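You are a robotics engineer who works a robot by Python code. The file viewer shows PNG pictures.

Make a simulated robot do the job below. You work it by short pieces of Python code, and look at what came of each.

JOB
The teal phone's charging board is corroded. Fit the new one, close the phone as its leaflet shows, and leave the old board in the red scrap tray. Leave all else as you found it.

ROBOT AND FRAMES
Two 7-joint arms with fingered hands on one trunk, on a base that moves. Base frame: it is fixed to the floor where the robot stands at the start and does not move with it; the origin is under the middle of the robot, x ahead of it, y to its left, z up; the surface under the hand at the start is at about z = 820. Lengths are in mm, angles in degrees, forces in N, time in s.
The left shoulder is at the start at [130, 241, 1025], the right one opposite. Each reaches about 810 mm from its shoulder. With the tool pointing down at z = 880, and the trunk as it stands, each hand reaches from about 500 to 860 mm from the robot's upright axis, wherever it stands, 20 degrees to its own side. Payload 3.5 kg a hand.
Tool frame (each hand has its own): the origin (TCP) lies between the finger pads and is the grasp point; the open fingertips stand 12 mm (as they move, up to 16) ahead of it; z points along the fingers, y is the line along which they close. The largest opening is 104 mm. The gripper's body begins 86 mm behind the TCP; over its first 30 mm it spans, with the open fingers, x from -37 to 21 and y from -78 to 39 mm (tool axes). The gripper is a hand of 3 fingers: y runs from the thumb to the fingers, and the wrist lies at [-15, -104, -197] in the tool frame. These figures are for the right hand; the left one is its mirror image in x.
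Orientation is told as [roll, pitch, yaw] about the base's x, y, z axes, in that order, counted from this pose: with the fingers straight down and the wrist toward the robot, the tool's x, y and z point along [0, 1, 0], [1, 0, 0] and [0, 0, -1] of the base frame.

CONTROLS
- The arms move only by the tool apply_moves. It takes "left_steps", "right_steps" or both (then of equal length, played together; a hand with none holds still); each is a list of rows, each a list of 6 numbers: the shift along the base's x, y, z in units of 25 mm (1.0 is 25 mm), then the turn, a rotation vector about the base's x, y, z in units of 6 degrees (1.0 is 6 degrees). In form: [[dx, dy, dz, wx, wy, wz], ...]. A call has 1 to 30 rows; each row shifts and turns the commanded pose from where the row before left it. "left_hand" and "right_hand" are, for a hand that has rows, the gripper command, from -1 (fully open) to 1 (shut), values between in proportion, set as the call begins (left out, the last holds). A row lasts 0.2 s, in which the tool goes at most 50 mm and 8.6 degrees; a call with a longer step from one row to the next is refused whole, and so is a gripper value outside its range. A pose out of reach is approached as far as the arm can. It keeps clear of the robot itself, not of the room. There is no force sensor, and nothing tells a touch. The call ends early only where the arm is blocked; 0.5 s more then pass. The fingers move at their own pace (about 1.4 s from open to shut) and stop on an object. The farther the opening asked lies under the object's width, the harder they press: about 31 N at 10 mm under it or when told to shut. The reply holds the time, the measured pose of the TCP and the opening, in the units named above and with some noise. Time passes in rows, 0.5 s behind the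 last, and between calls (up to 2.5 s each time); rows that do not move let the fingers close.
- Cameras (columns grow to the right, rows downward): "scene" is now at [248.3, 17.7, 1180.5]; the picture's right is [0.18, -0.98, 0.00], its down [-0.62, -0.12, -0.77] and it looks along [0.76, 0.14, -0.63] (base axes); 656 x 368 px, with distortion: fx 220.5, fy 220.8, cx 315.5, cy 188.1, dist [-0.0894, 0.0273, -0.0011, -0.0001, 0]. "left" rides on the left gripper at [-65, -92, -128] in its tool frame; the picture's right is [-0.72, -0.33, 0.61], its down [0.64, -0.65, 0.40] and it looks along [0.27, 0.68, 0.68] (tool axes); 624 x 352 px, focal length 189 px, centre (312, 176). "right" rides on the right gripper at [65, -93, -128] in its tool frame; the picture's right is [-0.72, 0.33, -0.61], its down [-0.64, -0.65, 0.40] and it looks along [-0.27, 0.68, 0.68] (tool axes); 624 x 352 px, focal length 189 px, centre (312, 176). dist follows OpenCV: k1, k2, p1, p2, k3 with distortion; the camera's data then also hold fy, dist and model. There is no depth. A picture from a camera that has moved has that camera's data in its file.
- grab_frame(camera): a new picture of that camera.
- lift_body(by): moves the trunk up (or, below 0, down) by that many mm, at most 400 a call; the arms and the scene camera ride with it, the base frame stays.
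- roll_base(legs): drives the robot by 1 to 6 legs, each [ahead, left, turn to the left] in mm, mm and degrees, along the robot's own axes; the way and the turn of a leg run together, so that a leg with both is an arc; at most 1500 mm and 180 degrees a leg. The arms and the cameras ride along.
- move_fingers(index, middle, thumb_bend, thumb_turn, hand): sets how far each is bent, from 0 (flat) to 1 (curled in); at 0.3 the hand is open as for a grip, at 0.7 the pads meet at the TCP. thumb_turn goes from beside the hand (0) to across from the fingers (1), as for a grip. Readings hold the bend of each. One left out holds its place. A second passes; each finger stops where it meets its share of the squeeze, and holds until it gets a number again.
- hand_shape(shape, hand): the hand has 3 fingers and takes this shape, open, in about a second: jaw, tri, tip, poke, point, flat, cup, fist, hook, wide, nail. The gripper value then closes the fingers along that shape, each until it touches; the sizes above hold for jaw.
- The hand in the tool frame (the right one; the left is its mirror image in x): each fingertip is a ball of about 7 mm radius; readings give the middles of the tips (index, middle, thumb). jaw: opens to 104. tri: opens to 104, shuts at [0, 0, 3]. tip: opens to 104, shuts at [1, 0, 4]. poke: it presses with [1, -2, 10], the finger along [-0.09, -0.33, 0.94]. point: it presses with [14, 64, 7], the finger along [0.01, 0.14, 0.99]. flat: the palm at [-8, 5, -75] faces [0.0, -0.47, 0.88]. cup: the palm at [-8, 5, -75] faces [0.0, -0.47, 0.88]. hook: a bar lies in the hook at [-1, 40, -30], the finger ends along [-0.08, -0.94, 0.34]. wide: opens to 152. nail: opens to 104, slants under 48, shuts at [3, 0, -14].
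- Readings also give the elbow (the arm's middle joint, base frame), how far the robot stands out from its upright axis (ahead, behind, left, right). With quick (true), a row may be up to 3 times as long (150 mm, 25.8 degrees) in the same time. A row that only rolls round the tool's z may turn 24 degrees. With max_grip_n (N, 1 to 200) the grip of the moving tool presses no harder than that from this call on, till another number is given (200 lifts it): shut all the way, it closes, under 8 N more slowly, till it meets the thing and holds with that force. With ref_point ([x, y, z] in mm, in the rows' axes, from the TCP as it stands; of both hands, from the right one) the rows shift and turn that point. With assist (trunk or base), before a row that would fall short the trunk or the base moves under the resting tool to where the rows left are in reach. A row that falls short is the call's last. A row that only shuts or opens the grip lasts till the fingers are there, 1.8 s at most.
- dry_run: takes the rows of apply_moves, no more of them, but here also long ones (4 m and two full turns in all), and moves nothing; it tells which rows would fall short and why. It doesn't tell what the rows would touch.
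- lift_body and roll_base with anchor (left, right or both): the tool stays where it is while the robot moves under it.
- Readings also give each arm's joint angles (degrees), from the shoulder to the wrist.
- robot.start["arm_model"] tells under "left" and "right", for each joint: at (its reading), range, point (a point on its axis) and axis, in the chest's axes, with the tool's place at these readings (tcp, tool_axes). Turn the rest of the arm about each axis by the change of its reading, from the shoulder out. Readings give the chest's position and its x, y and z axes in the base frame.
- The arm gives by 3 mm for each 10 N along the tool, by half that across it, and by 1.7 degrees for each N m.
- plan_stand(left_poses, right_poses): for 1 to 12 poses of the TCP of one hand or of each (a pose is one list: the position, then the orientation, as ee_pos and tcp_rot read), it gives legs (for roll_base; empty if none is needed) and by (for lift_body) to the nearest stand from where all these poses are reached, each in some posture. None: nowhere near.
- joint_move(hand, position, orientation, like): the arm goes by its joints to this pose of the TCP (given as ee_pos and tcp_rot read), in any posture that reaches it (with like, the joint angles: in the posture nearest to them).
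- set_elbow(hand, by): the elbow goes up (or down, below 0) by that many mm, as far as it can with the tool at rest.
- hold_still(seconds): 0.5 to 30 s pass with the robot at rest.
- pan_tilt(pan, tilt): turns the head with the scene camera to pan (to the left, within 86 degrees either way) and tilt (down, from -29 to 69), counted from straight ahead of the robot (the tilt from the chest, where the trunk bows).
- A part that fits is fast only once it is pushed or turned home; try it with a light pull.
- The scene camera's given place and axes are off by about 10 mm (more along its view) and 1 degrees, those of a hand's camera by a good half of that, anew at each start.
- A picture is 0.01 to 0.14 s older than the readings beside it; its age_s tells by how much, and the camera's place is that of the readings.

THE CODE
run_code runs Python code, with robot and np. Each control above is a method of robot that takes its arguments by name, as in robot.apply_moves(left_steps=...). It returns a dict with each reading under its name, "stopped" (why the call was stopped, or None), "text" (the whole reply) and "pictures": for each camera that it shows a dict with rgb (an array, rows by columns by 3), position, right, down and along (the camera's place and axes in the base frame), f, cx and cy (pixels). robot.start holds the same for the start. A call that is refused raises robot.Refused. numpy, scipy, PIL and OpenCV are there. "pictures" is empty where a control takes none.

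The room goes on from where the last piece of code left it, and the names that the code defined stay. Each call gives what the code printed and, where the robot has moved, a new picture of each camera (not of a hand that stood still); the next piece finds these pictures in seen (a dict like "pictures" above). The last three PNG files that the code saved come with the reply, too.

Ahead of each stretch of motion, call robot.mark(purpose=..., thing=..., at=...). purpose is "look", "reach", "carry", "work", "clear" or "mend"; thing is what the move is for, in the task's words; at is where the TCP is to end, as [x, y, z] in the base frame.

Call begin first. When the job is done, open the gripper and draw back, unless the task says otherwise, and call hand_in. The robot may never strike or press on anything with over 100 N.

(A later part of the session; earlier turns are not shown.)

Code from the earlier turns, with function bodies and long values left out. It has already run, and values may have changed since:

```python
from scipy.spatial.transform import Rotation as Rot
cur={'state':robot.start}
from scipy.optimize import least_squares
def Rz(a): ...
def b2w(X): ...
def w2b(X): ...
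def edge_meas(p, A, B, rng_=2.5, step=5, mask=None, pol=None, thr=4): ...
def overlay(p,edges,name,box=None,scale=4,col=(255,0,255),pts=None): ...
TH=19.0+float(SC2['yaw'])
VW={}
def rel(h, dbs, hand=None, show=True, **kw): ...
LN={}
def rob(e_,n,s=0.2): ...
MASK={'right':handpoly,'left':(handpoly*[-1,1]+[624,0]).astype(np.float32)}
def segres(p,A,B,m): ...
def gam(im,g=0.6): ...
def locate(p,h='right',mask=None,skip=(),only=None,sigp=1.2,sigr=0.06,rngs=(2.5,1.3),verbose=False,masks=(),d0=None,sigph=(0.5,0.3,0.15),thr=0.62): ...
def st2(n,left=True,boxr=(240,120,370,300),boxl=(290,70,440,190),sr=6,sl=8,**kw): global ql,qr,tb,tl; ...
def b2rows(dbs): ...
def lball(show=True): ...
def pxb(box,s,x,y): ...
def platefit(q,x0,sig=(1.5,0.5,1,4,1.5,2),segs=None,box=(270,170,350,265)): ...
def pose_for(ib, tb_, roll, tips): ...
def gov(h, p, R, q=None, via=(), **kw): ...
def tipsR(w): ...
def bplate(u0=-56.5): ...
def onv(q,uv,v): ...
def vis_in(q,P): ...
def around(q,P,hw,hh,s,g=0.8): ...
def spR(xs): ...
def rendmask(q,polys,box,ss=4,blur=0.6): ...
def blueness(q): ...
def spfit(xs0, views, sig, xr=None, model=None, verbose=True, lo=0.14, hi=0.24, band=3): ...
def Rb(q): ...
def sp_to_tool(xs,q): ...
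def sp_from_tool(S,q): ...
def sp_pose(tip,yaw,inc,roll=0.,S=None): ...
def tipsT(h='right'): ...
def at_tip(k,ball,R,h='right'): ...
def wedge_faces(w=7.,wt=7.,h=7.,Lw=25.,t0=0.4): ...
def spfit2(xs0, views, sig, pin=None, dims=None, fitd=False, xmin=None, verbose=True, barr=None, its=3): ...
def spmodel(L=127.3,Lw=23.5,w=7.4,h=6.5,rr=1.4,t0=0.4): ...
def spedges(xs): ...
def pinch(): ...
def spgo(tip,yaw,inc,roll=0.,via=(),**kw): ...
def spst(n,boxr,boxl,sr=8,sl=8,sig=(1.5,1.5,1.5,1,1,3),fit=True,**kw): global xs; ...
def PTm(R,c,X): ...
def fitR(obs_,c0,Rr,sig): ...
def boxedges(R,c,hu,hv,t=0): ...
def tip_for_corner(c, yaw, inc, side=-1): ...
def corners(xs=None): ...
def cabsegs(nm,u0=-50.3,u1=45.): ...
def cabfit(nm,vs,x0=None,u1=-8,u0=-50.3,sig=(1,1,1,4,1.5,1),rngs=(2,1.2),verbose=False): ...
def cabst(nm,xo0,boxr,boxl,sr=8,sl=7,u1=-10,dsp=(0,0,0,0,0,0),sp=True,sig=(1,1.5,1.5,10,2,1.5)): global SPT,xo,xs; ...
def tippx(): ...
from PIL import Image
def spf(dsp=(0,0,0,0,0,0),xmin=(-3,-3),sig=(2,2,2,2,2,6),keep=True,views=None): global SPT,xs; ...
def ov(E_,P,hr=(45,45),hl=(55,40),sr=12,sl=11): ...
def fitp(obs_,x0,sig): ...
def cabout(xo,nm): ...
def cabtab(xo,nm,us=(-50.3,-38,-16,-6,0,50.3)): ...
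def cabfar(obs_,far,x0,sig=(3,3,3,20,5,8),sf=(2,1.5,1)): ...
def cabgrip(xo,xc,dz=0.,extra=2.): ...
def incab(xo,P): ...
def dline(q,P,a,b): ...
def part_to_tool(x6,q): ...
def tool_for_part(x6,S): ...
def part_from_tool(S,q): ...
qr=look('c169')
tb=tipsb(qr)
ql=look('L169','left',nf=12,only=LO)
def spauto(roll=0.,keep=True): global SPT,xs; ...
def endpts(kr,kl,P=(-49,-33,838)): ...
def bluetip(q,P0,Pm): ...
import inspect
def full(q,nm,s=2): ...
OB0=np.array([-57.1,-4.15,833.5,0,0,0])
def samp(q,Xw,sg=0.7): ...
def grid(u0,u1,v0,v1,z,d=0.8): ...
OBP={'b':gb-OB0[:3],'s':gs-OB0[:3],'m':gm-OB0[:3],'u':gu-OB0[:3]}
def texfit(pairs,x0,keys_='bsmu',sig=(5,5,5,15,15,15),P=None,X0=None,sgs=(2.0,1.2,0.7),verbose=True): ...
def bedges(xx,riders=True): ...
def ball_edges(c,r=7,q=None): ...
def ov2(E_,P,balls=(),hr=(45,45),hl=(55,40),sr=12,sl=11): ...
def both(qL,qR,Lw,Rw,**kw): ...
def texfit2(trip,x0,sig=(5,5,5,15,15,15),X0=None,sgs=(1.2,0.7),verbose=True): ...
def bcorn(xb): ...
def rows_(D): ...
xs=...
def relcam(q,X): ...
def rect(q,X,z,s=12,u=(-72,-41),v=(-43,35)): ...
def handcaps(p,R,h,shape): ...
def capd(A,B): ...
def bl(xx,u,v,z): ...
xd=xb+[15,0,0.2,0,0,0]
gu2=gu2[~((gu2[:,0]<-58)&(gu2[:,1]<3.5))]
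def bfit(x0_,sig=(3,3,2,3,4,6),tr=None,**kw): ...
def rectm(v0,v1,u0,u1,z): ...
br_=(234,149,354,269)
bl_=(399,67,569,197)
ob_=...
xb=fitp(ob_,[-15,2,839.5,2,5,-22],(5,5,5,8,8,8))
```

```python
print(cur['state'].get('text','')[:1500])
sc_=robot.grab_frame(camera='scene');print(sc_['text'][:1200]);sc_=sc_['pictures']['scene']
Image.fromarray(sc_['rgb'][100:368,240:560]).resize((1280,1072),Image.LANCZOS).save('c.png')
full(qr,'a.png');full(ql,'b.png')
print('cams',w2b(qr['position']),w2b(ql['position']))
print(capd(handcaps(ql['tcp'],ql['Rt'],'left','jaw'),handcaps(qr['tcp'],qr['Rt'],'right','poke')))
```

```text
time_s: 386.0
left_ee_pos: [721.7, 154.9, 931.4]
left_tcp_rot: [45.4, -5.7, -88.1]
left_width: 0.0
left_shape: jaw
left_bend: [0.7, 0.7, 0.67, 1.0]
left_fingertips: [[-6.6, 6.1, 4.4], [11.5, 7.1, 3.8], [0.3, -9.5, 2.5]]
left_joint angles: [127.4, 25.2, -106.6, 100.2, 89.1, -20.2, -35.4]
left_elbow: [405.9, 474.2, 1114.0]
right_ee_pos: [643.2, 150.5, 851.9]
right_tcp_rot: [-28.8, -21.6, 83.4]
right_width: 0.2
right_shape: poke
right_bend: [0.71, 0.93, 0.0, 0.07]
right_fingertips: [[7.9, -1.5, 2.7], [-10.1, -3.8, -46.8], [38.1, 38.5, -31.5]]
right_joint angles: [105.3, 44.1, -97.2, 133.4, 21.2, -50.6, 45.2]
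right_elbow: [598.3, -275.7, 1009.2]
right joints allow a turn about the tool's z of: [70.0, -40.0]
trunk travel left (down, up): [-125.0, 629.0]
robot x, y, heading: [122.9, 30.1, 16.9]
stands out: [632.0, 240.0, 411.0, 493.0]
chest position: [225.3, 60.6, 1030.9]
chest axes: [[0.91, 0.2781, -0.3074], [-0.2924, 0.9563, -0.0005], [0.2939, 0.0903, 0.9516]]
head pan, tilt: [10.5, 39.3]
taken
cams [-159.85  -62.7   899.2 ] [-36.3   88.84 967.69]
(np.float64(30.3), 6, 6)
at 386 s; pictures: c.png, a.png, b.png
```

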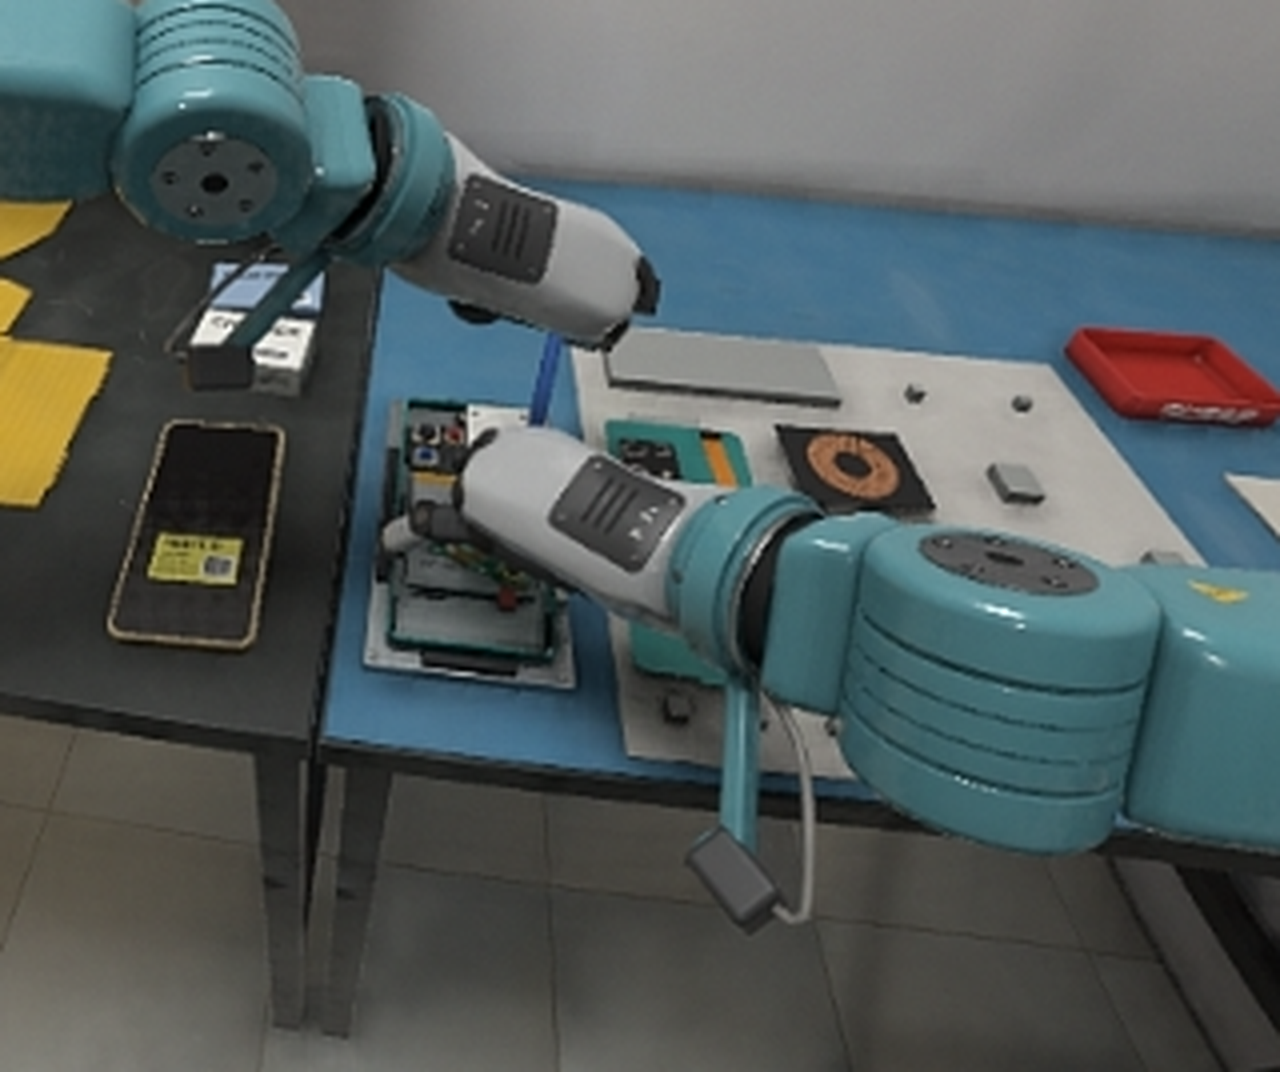

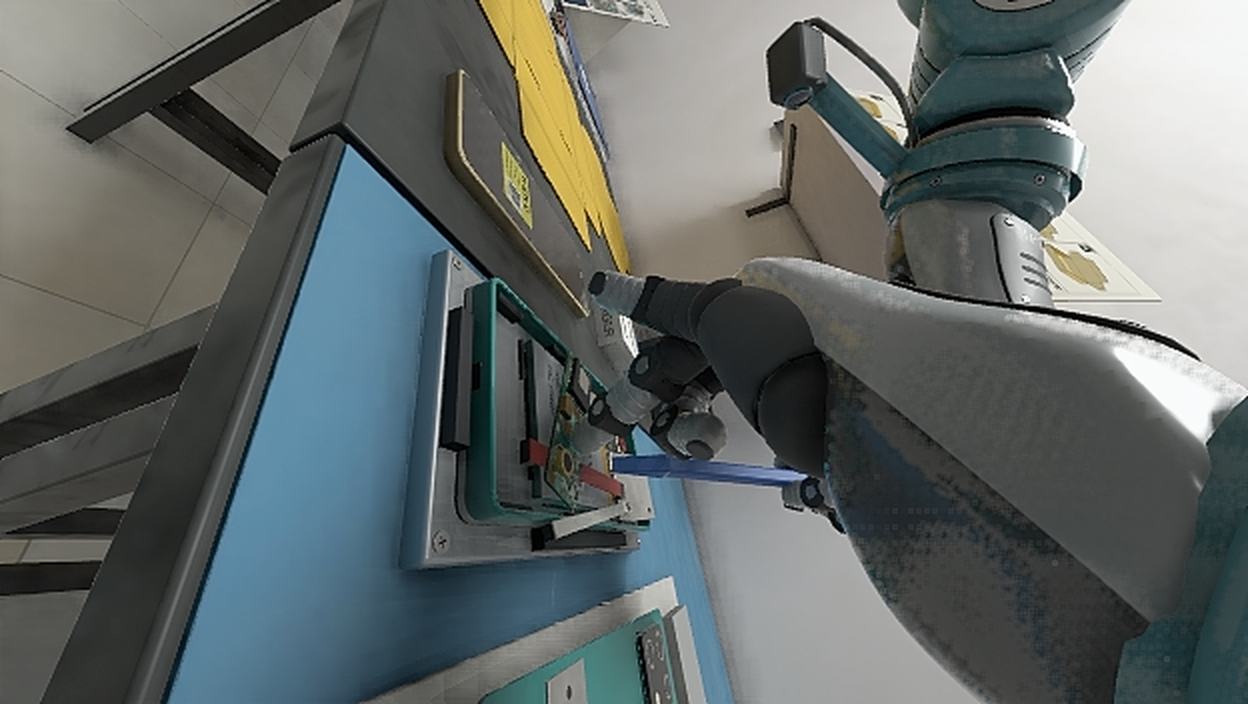

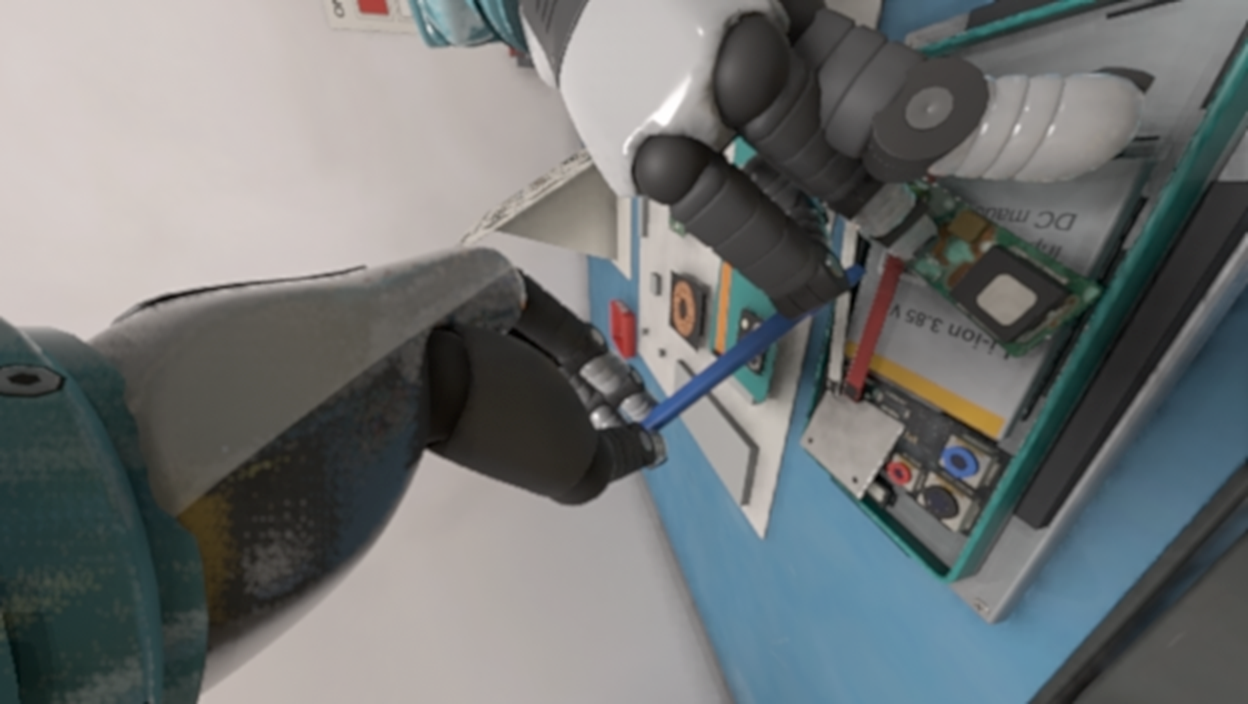

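```python
ims=[]
for k in ('L200','L201','L202'):
    im,box=around(VW[k],(62,-18,840),45,45,6,0.7);ims.append(im)
ims2=[]
for k in ('c200','c201','c202'):
    im,box=around(VW[k],(62,-22,840),27,27,10,0.7);ims2.append(im)
Image.fromarray(np.vstack([np.hstack(ims),np.hstack(ims2)])).save('a.png')
```

```text
at 386 s; pictures: a.png
```

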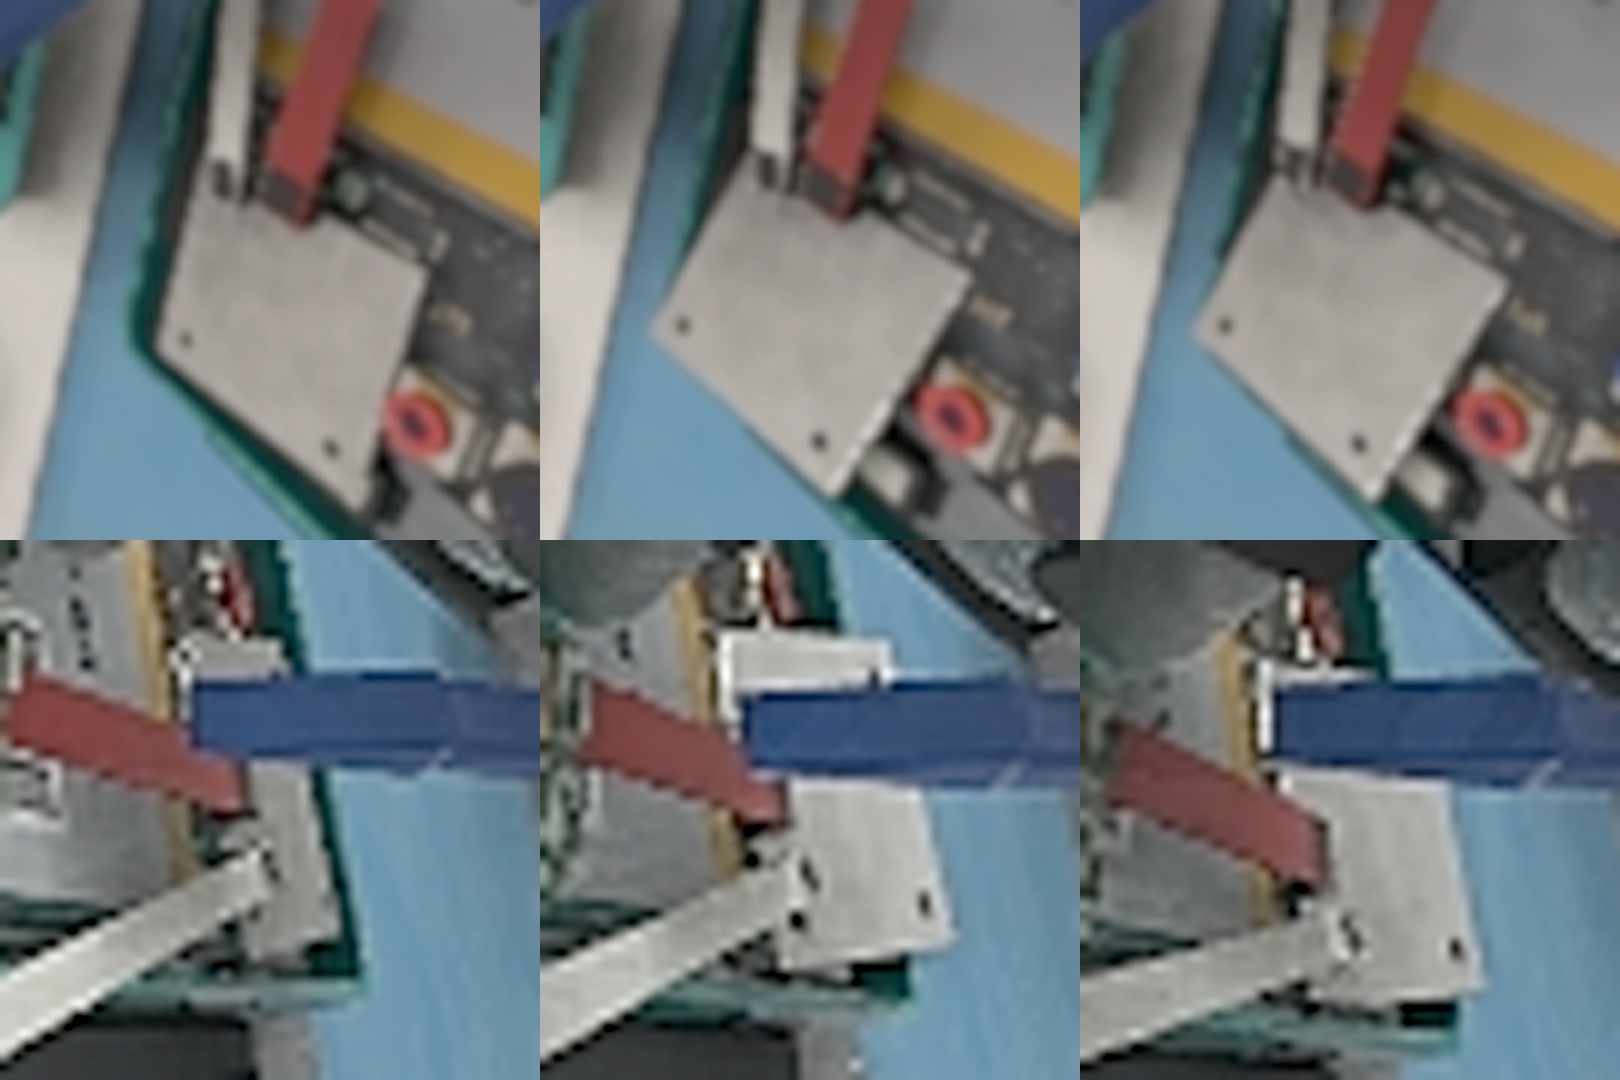

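```python
br_=(239,143,329,263);bl_=(397,54,567,184)
L_=lambda u,v,z: np.array([u,v,z])-OB0[:3]
ob_=[(ql,pxb(bl_,7,708,480),L_(-65,6.3,837.1)),(ql,pxb(bl_,7,970,640),L_(-65,27.6,837.1)),(ql,pxb(bl_,7,543,655),L_(-48.3,6.3,837.1)),(ql,pxb(bl_,7,735,822),L_(-48.3,27.6,837.1)),
 (qr,pxb(br_,9,402,790),L_(-61,-28.3,837.1)),(qr,pxb(br_,9,438,330),L_(-65,27.6,837.1)),(qr,pxb(br_,9,412,455),L_(-65,6.3,837.1)),(qr,pxb(br_,9,492,565),L_(-48.3,6.3,837.1)),
 (qr,pxb(br_,9,308,868),L_(-68,-40,833.5)),(qr,pxb(br_,9,430,1010),L_(-44.5,-40,833.5))]
xb=fitp(ob_,[-15,-4,839,-1,0,-24],(5,5,5,8,8,8));print(bcorn(xb).tolist())
print('motor',bl(xb,-61,-28.3,837.1),'spk',bl(xb,-56.65,17,837.1),'pin local',(Rot.from_euler('xyz',xb[3:],degrees=True).as_matrix().T@(tb[0]-xb[:3])+OB0[:3]).round(1))
spf(xmin=(-3,-3),keep=False)
ov2(bedges(xb)+spedges(xs),xb[:3],[],hr=(50,60),hl=(90,70),sr=9,sl=7)
```

```text
fit [-14.69  -3.7  838.56   1.75  -3.55 -23.29] res [-0.1 -0.1 -1.1  1.6  0.2 -1.4  1.8 -0.4 -0.2 -0.9  0.  -0.9  0.7  0.6  0.4  0.1 -1.2  0.6  1.4  0.8]
[[-38.5, -31.7, 836.8], [-17.0, -41.0, 838.3], [10.7, 23.7, 840.4], [-10.8, 32.9, 839.0]]
motor [-28.02 -24.36 841.18] spk [ -6.21  15.54 842.83] pin local [-55.2 -14.4 841.5]
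pred    [ -4.87 -21.27 852.12 -12.4   47.02   1.62]
spudger [ -3.83 -24.65 851.32 -11.88  46.75  -1.14] sd [0.08 0.05 0.06 0.11 0.09 1.18] cost 488
[[-4.6, -28.06, 851.37], [-3.06, -21.24, 851.28]]
r.png (234, 149, 334, 269) 9
l.png (387, 54, 567, 194) 7
at 386 s; pictures: r.png, l.png
```

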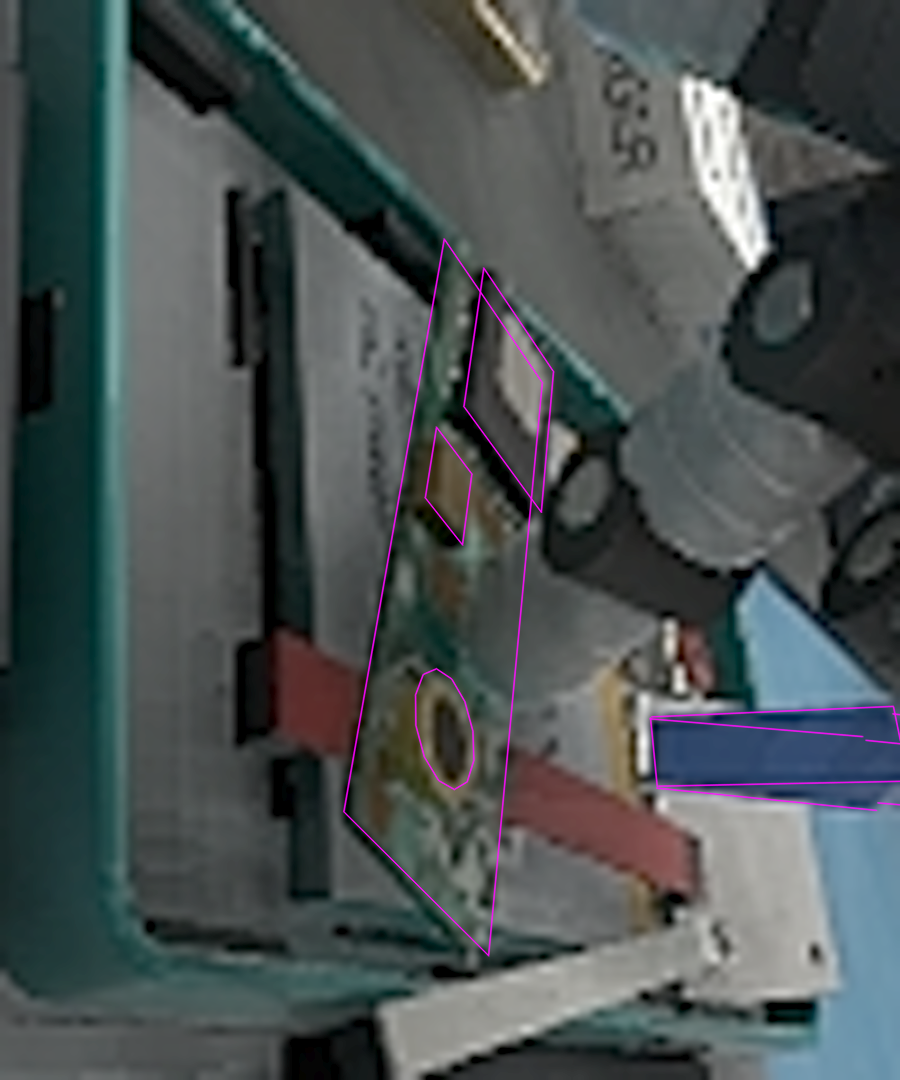

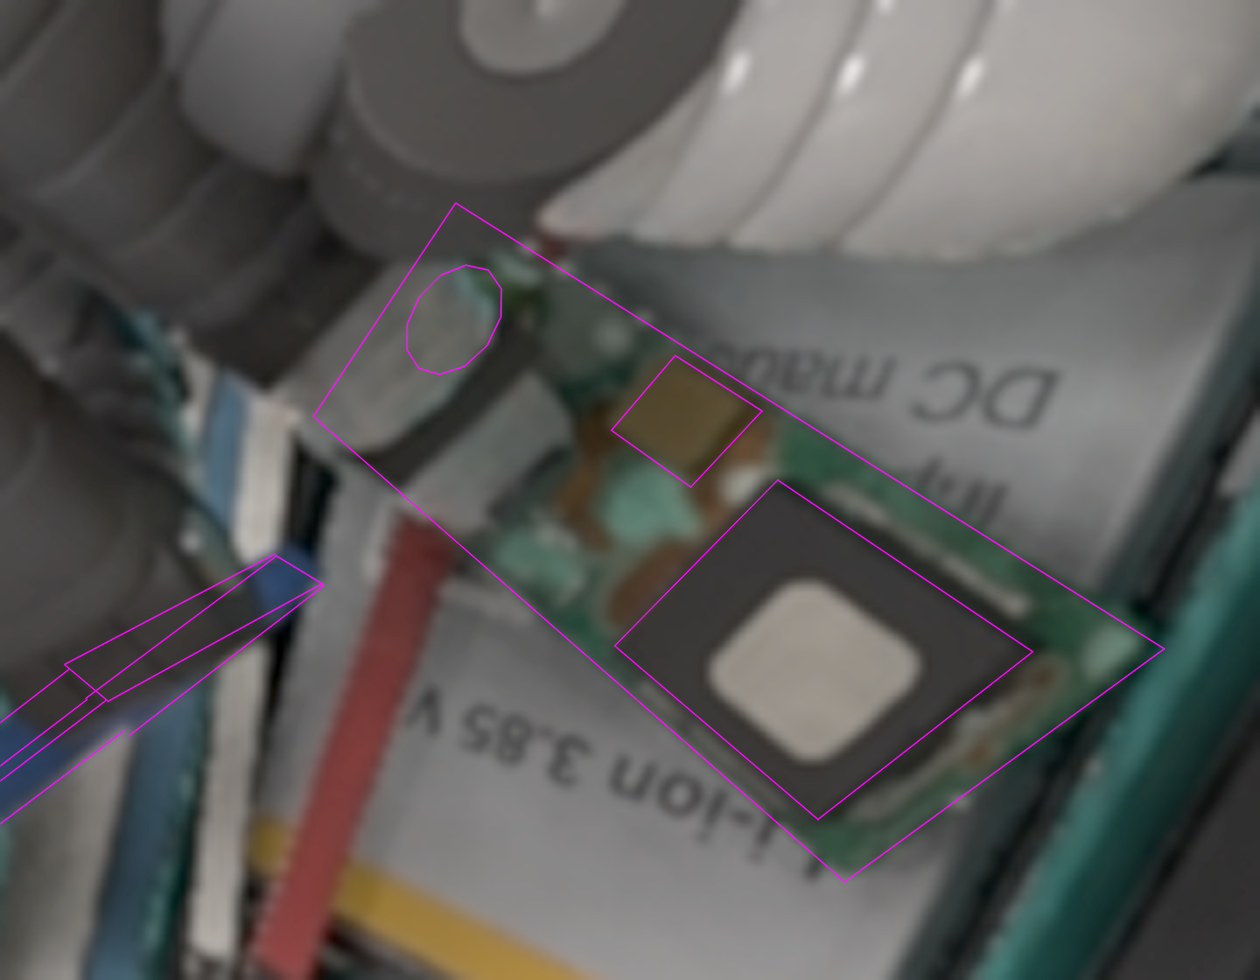

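```python
def boxe(u0,u1,v0,v1,z): 
    c=b2w(np.array([(u0,v0,z),(u1,v0,z),(u1,v1,z),(u0,v1,z)],float));return [(c[i],c[(i+1)%4]) for i in range(4)]
E=boxe(-39.7,36,-34,27.5,836.8)+boxe(-71,91.5,-41.7,33.7,840.8)+boxe(-73.2,93.7,-43.9,35.9,840.8)
ov2(E,(-25,-4,838),[],hr=(60,70),hl=(110,90),sr=8,sl=6)
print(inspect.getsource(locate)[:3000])
```

```text
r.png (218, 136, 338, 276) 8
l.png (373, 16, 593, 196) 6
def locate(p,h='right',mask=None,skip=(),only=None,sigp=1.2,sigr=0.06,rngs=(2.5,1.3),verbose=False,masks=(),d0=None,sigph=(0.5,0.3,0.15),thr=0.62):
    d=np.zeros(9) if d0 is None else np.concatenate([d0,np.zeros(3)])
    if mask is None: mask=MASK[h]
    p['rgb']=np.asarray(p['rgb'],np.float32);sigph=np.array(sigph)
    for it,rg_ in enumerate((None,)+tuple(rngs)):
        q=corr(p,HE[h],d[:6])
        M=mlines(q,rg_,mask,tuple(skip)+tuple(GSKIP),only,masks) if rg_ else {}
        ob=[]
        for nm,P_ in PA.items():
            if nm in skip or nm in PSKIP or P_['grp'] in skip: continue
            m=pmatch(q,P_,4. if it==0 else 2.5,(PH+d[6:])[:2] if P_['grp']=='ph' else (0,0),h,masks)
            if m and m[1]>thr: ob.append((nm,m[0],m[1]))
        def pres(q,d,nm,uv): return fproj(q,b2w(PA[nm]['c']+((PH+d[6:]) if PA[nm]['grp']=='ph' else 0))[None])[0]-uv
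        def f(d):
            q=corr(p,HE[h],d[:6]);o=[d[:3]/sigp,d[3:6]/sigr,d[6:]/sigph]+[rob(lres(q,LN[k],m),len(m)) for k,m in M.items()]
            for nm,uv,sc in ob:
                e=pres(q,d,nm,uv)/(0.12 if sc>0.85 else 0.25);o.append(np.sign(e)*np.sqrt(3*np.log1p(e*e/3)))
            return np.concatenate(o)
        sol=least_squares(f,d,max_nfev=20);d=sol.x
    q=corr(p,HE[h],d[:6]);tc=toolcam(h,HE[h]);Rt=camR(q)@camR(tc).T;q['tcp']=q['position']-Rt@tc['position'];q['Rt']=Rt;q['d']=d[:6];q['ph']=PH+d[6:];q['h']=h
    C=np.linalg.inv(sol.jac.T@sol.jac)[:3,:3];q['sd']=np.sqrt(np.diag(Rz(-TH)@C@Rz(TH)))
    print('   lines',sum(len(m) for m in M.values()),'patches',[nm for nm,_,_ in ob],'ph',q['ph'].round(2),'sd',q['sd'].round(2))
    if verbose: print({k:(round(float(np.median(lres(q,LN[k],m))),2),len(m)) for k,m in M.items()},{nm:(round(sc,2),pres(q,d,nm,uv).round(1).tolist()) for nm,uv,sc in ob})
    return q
at 386 s; pictures: r.png, l.png
```

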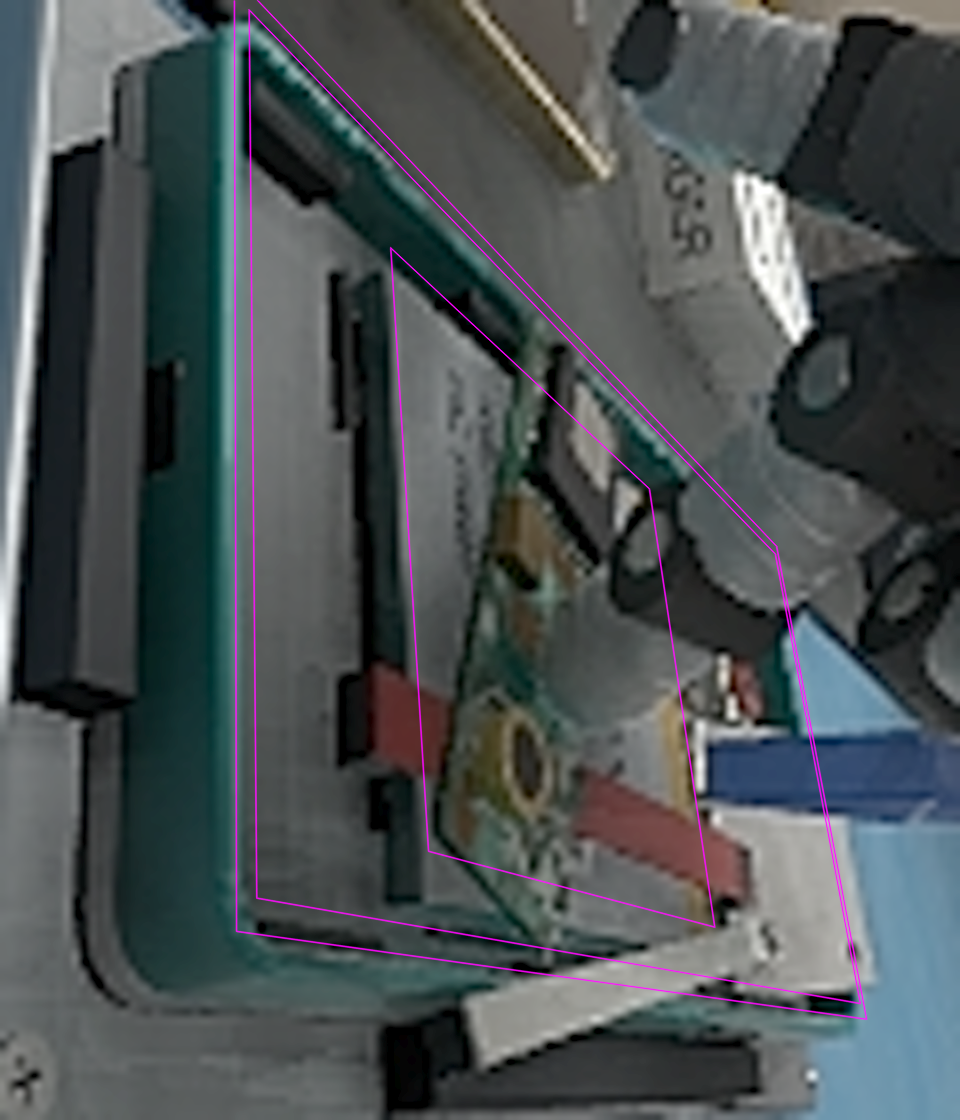

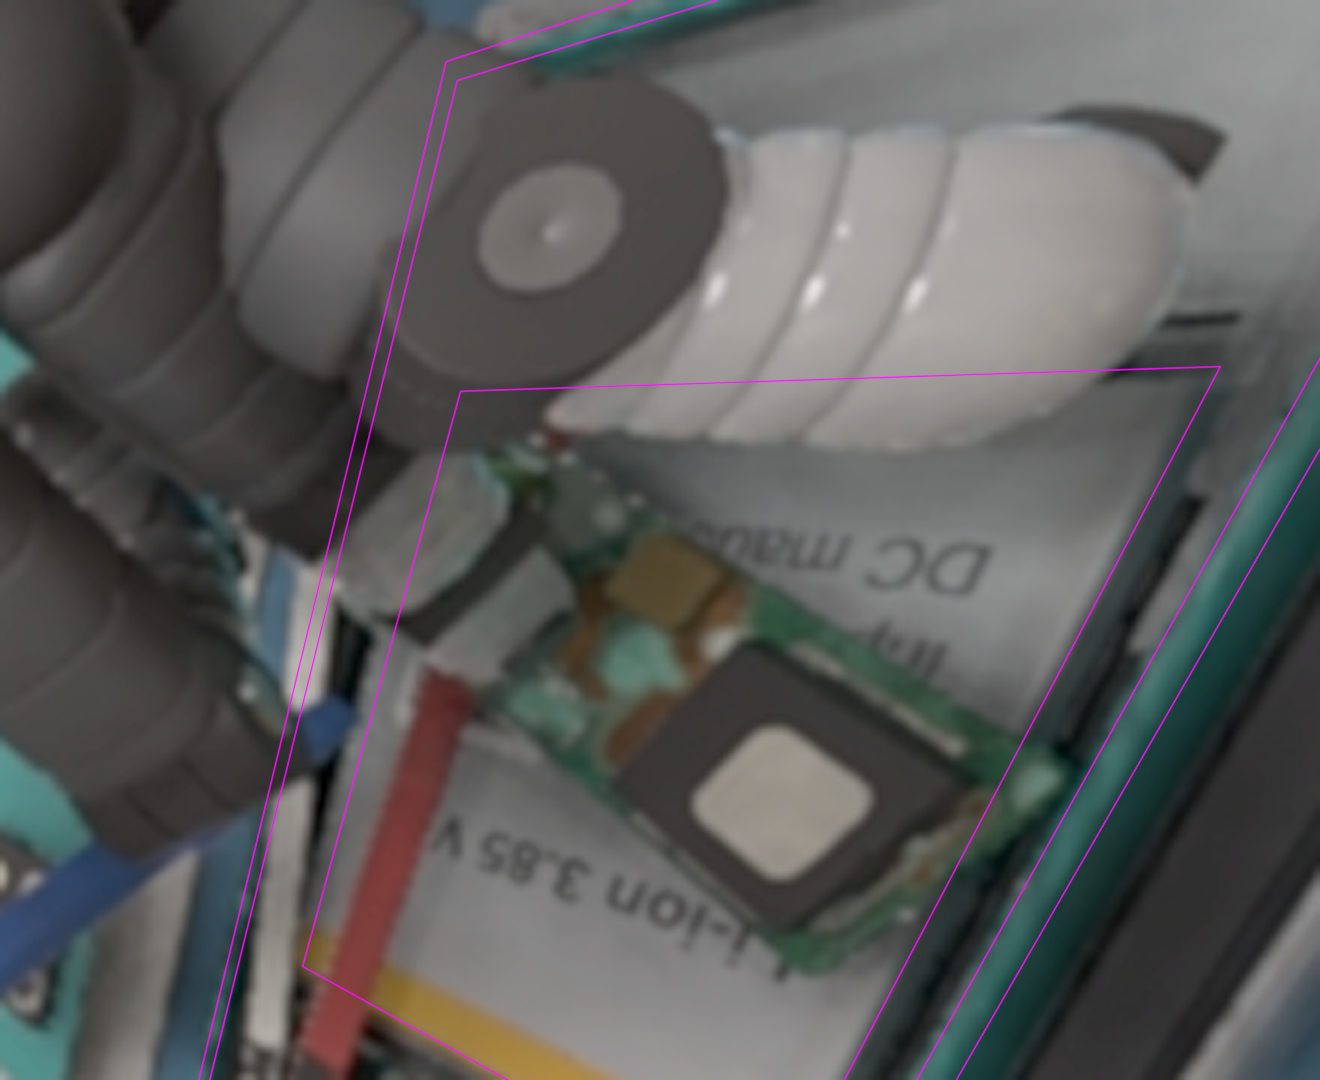

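```python
print(list(LN.keys()))
for dv,dz in ((0,0),(2,1),(3,2),(1,3)):
    d0=np.concatenate([qr['d'][:3]+Rz(TH)@np.array([0,dv,dz]),[0,0,0]])
    q_=locate(qr['raw'],'right',d0=d0,sigp=3,sigr=0.15,rngs=(3,2,1.3),verbose=True);print(w2b(q_['tcp']),q_['d'].round(2))
```

```text
['mat_l', 'mat_r', 'mat_n', 'mat_f', 'tab_n', 'tab_l', 'plate_r', 'plate_n', 'cover_r', 'cover_f', 'cover_n', 'cover_l', 'A_n', 'A_r', 'A_l', 'B_n', 'B_f', 'B_r', 'B_l', 'C_n', 'C_f', 'C_r', 'C_l', 'D_n', 'D_f', 'D_r', 'D_l', 'E_n', 'E_f', 'E_r', 'E_l', 'F_n', 'F_f', 'F_r', 'F_l', 'G_n', 'G_f', 'G_r', 'G_l', 'H_n', 'H_f', 'H_r', 'H_l', 'I_n', 'I_f', 'I_r', 'I_l', 'J_n', 'J_f', 'J_r', 'J_l', 'L1_n', 'L1_f', 'L1_r', 'L1_l', 'L2_n', 'L2_f', 'L2_r', 'L2_l']
   lines 106 patches ['lab', 'lab2', 'scrNR', 'tph_nr'] ph [0.05 0.35 0.  ] sd [0.06 0.12 0.19]
{'tab_n': (0.02, 52), 'tab_l': (-0.1, 27), 'plate_r': (0.07, 8), 'plate_n': (0.1, 11), 'A_n': (-0.03, 6), 'A_l': (-0.1, 2)} {'lab': (0.68, [0.1, 0.2]), 'lab2': (0.62, [0.4, -0.1]), 'scrNR': (0.84, [2.2, -0.0]), 'tph_nr': (0.74, [0.3, -0.2])}
[-12.91 -14.43 852.97] [-0.06  1.67  1.15  0.05 -0.31 -0.12]
   lines 106 patches ['lab', 'lab2', 'scrNR', 'tph_nr'] ph [0.05 0.35 0.  ] sd [0.06 0.12 0.19]
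{'tab_n': (0.01, 52), 'tab_l': (-0.1, 27), 'plate_r': (0.07, 8), 'plate_n': (0.09, 11), 'A_n': (-0.04, 6), 'A_l': (-0.1, 2)} {'lab': (0.68, [0.1, 0.2]), 'lab2': (0.62, [0.4, -0.1]), 'scrNR': (0.84, [2.2, -0.0]), 'tph_nr': (0.74, [0.3, -0.2])}
[-12.91 -14.43 852.96] [-0.06  1.67  1.14  0.05 -0.31 -0.12]
   lines 93 patches ['scrNL', 'scrNR'] ph [0.05 0.35 0.  ] sd [0.06 0.15 0.29]
{'mat_l': (-1.04, 10), 'tab_n': (-0.0, 52), 'tab_l': (-0.38, 12), 'plate_r': (0.12, 8), 'plate_n': (1.34, 3), 'A_n': (0.04, 6), 'A_l': (-0.02, 2)} {'scrNL': (0.73, [-0.1, -2.3]), 'scrNR': (0.84, [0.1, -0.1])}
[-14.2  -14.66 854.79] [-0.67  1.1   4.53 -0.21  0.22 -0.05]
   lines 93 patches ['scrNL', 'scrNR'] ph [0.05 0.35 0.  ] sd [0.06 0.15 0.29]
{'mat_l': (-1.08, 10), 'tab_n': (-0.01, 52), 'tab_l': (-0.38, 12), 'plate_r': (0.13, 8), 'plate_n': (1.34, 3), 'A_n': (0.04, 6), 'A_l': (-0.02, 2)} {'scrNL': (0.73, [-0.0, -2.3]), 'scrNR': (0.84, [0.1, -0.1])}
[-14.2  -14.66 854.78] [-0.67  1.1   4.51 -0.2   0.22 -0.05]
at 386 s; pictures: none, as the robot has not moved
```

```python
PSEG={'nr_out':((-73.2,-34,840.8),(-73.2,26,840.8)),'nr_in':((-71,-34,840.8),(-71,26,840.8)),'bat_n':((-39.7,-14,836.8),(-39.7,26,836.8)),'bat_n2':((-39.7,-35,836.8),(-39.7,-27,836.8)),
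 'lr_out':((-64,35.9,840.8),(-20,35.9,840.8)),'lr_out2':((-20,35.9,840.8),(30,35.9,840.8)),'bat_r':((-39,-36.4,836.8),(-28,-36.4,836.8)),'bat_l':((-38,27.5,836.8),(-18,27.5,836.8)),'rr_in':((-64,-41.7,840.8),(-30,-41.7,840.8))}
for k in ('c189','c198','c199','c191','c200'):
    q=VW[k];q['rgb']=np.asarray(q['rgb'],np.float32);o={}
    for nm,(A,B) in PSEG.items():
        A,B=b2w(np.array([A,B],float));m=edge_meas(q,A,B,1.3,step=3,mask=MASK['right'],thr=5)
        if len(m)>2: r_=segres(q,A,B,m);o[nm]=(round(float(np.median(r_)),2),len(m))
    print(k,o)
E=[tuple(b2w(np.array(s_,float))) for s_ in PSEG.values()]
ims=[]
for dv,dz in ((0,0),(3,2)):
    q_=locate(qr['raw'],'right',d0=np.concatenate([qr['d'][:3]+Rz(TH)@np.array([0,dv,dz]),[0,0,0]]),sigp=3,sigr=0.15,rngs=(3,2,1.3));ims.append(gam(overlay(q_,E,None,(218,136,328,276),7),0.7))
Image.fromarray(np.hstack(ims)).save('a.png')
```

```text
c189 {'nr_out': (-0.11, 16), 'nr_in': (-0.38, 16), 'bat_n': (0.14, 8), 'lr_out': (-0.56, 12), 'lr_out2': (-0.6, 10), 'bat_l': (0.1, 4), 'rr_in': (-0.1, 9)}
c198 {'nr_out': (-0.62, 27), 'nr_in': (-0.88, 25), 'bat_n': (-0.07, 14), 'bat_n2': (0.23, 3), 'lr_out': (1.39, 12), 'lr_out2': (-0.47, 8), 'bat_l': (-0.28, 3), 'rr_in': (-0.16, 6)}
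c199 {'nr_out': (-0.64, 26), 'nr_in': (-1.03, 24), 'bat_n': (-0.11, 13), 'lr_out': (0.24, 7), 'lr_out2': (-0.09, 9), 'bat_l': (0.04, 3), 'rr_in': (0.16, 10)}
c191 {'nr_out': (-0.39, 21), 'nr_in': (0.16, 21), 'bat_n': (-0.55, 8), 'lr_out': (0.44, 6), 'bat_l': (0.4, 3)}
c200 {'nr_out': (0.68, 27), 'nr_in': (-1.05, 20), 'bat_n': (-0.25, 14), 'bat_n2': (-0.01, 3), 'lr_out': (0.46, 9), 'lr_out2': (0.3, 7), 'bat_l': (-1.1, 3)}
   lines 106 patches ['lab', 'lab2', 'scrNR', 'tph_nr'] ph [0.05 0.35 0.  ] sd [0.06 0.12 0.19]
   lines 93 patches ['scrNL', 'scrNR'] ph [0.05 0.35 0.  ] sd [0.06 0.15 0.29]
at 386 s; pictures: a.png
```

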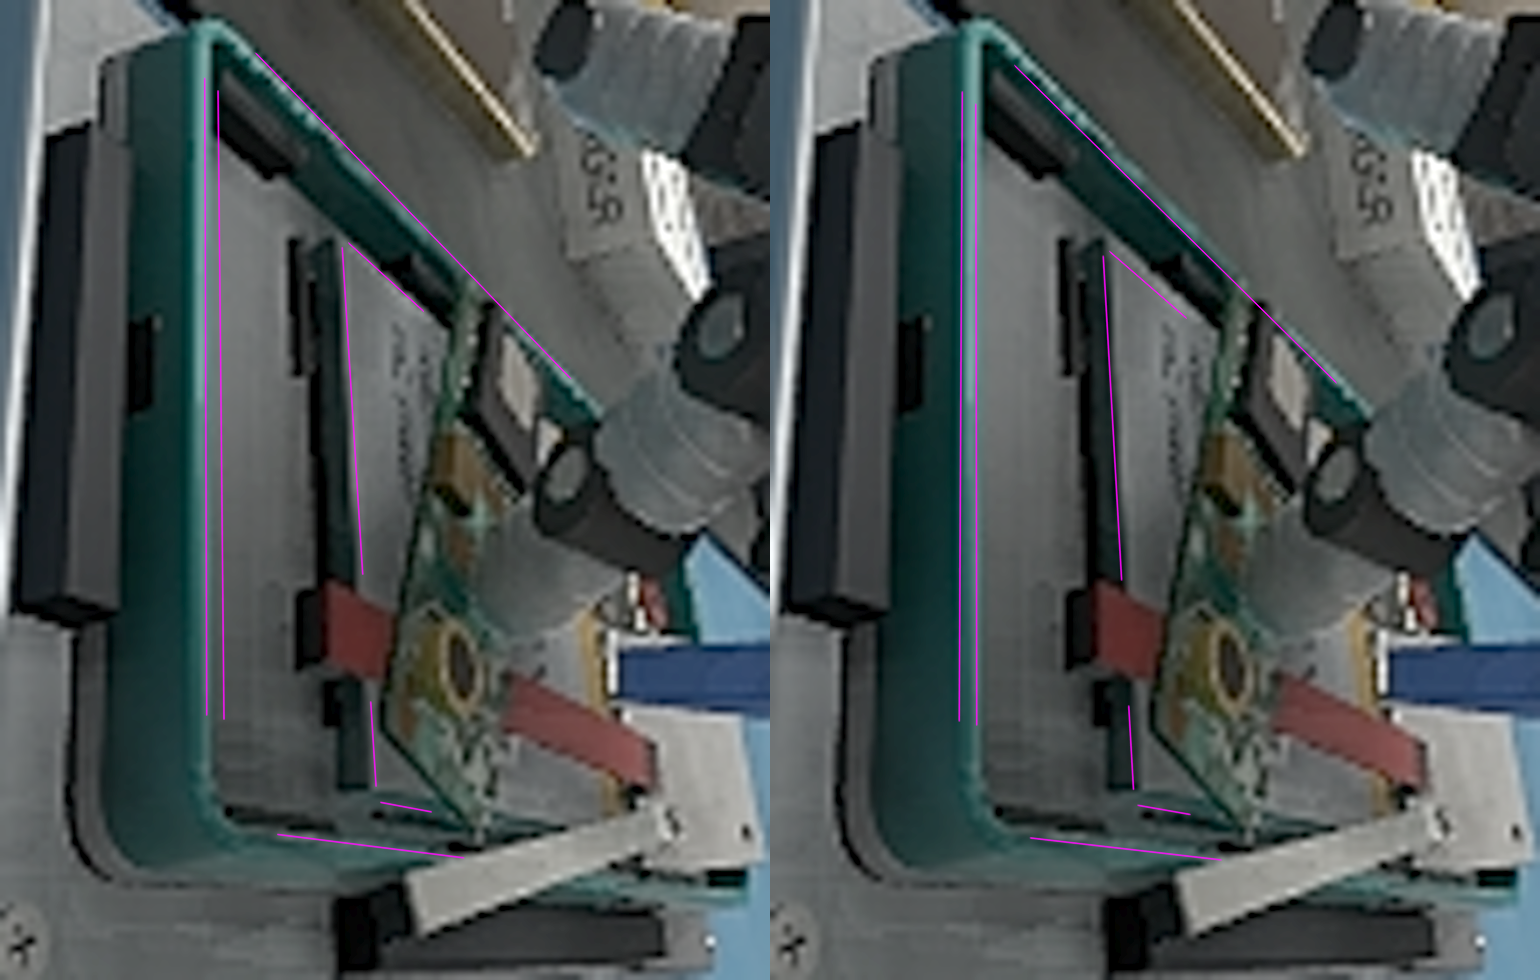

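```python
def shiftq(q,db):
    q=dict(q);dw=Rz(TH)@np.array(db,float);q['position']=q['position']+dw;q['tcp']=q['tcp']+dw
    return q
def refine(q,db0=(0,0,0),keys=None,sig=(0.7,1.5,1.5),rngs=(2,1.2),segs=None,masks=None):
    d=np.array(db0,float);d0=d.copy();segs=segs or PSEG;q['rgb']=np.asarray(q['rgb'],np.float32)
    for rg_ in rngs:
        q1=shiftq(q,d);M={}
        for nm,S in segs.items():
            if keys and nm not in keys: continue
            A,B=b2w(np.array(S,float));m=edge_meas(q1,A,B,rg_,step=3,mask=MASK[q['h']],thr=5)
            if len(m)>2: M[nm]=(A,B,m)
        f=lambda v: np.concatenate([(v-d0)/np.array(sig)]+[rob(segres(shiftq(q,v),A,B,m),len(m),0.3) for A,B,m in M.values()])
        d=least_squares(f,d).x
    q1=shiftq(q,d);print('refine',d.round(2),'tcp',w2b(q1['tcp']),{k:round(float(np.median(segres(q1,*v))),2) for k,v in M.items()});return q1
q_=locate(qr['raw'],'right',d0=qr['d'],sigp=3,sigr=0.15,rngs=(3,2,1.3));q_['raw']=qr['raw'];q_['state']=qr['state']
qr=refine(q_,(0,0,0.9),keys=['nr_in','bat_n','bat_n2','lr_out','lr_out2','bat_l']);VW['c202']=qr;cur['right_look']=qr
ob_=[(qr if q['h']=='right' else q,uv,X) for q,uv,X in ob_]
xb=fitp(ob_,[-15,-4,839,-1,0,-24],(5,5,5,8,8,8));print(bcorn(xb).tolist())
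print('motor',bl(xb,-61,-28.3,837.1),'spk',bl(xb,-56.65,17,837.1))
spf(xmin=(-3,-3),keep=False)
ov2(bedges(xb)+spedges(xs)+E,xb[:3],[],hr=(55,60),hl=(90,70),sr=9,sl=7)
```

```text
lines 106 patches ['lab', 'lab2', 'scrNR', 'tph_nr'] ph [0.05 0.35 0.  ] sd [0.06 0.12 0.19]
refine [0.26 1.22 0.53] tcp [-12.65 -13.21 853.5 ] {'nr_in': -0.63, 'bat_n': 0.13, 'bat_n2': 0.32, 'lr_out': 0.21, 'lr_out2': -0.02, 'bat_l': -1.54}
fit [-16.27  -1.42 841.07   2.45  -2.29 -25.3 ] res [ 1.5 -1.2  0.   2.4  0.7 -2.4  1.5  0.   0.4 -0.3  2.1 -0.2  2.4  1.1  1.7  1.3 -1.   0.8  1.1  2.5]
[[-41.1, -28.6, 839.1], [-19.9, -38.6, 840.1], [10.1, 25.0, 843.1], [-11.1, 35.1, 842.1]]
motor [-30.27 -21.66 843.48] spk [ -7.06  17.43 845.59]
pred    [ -4.87 -21.27 852.12 -12.4   47.02   1.62]
spudger [ -6.16 -21.09 852.91 -11.47  46.66   5.38] sd [0.08 0.05 0.05 0.1  0.08 1.08] cost 541
[[-6.62, -24.55, 852.69], [-5.7, -17.63, 853.14]]
r.png (230, 150, 340, 270) 9
l.png (388, 52, 568, 192) 7
at 386 s; pictures: r.png, l.png
```

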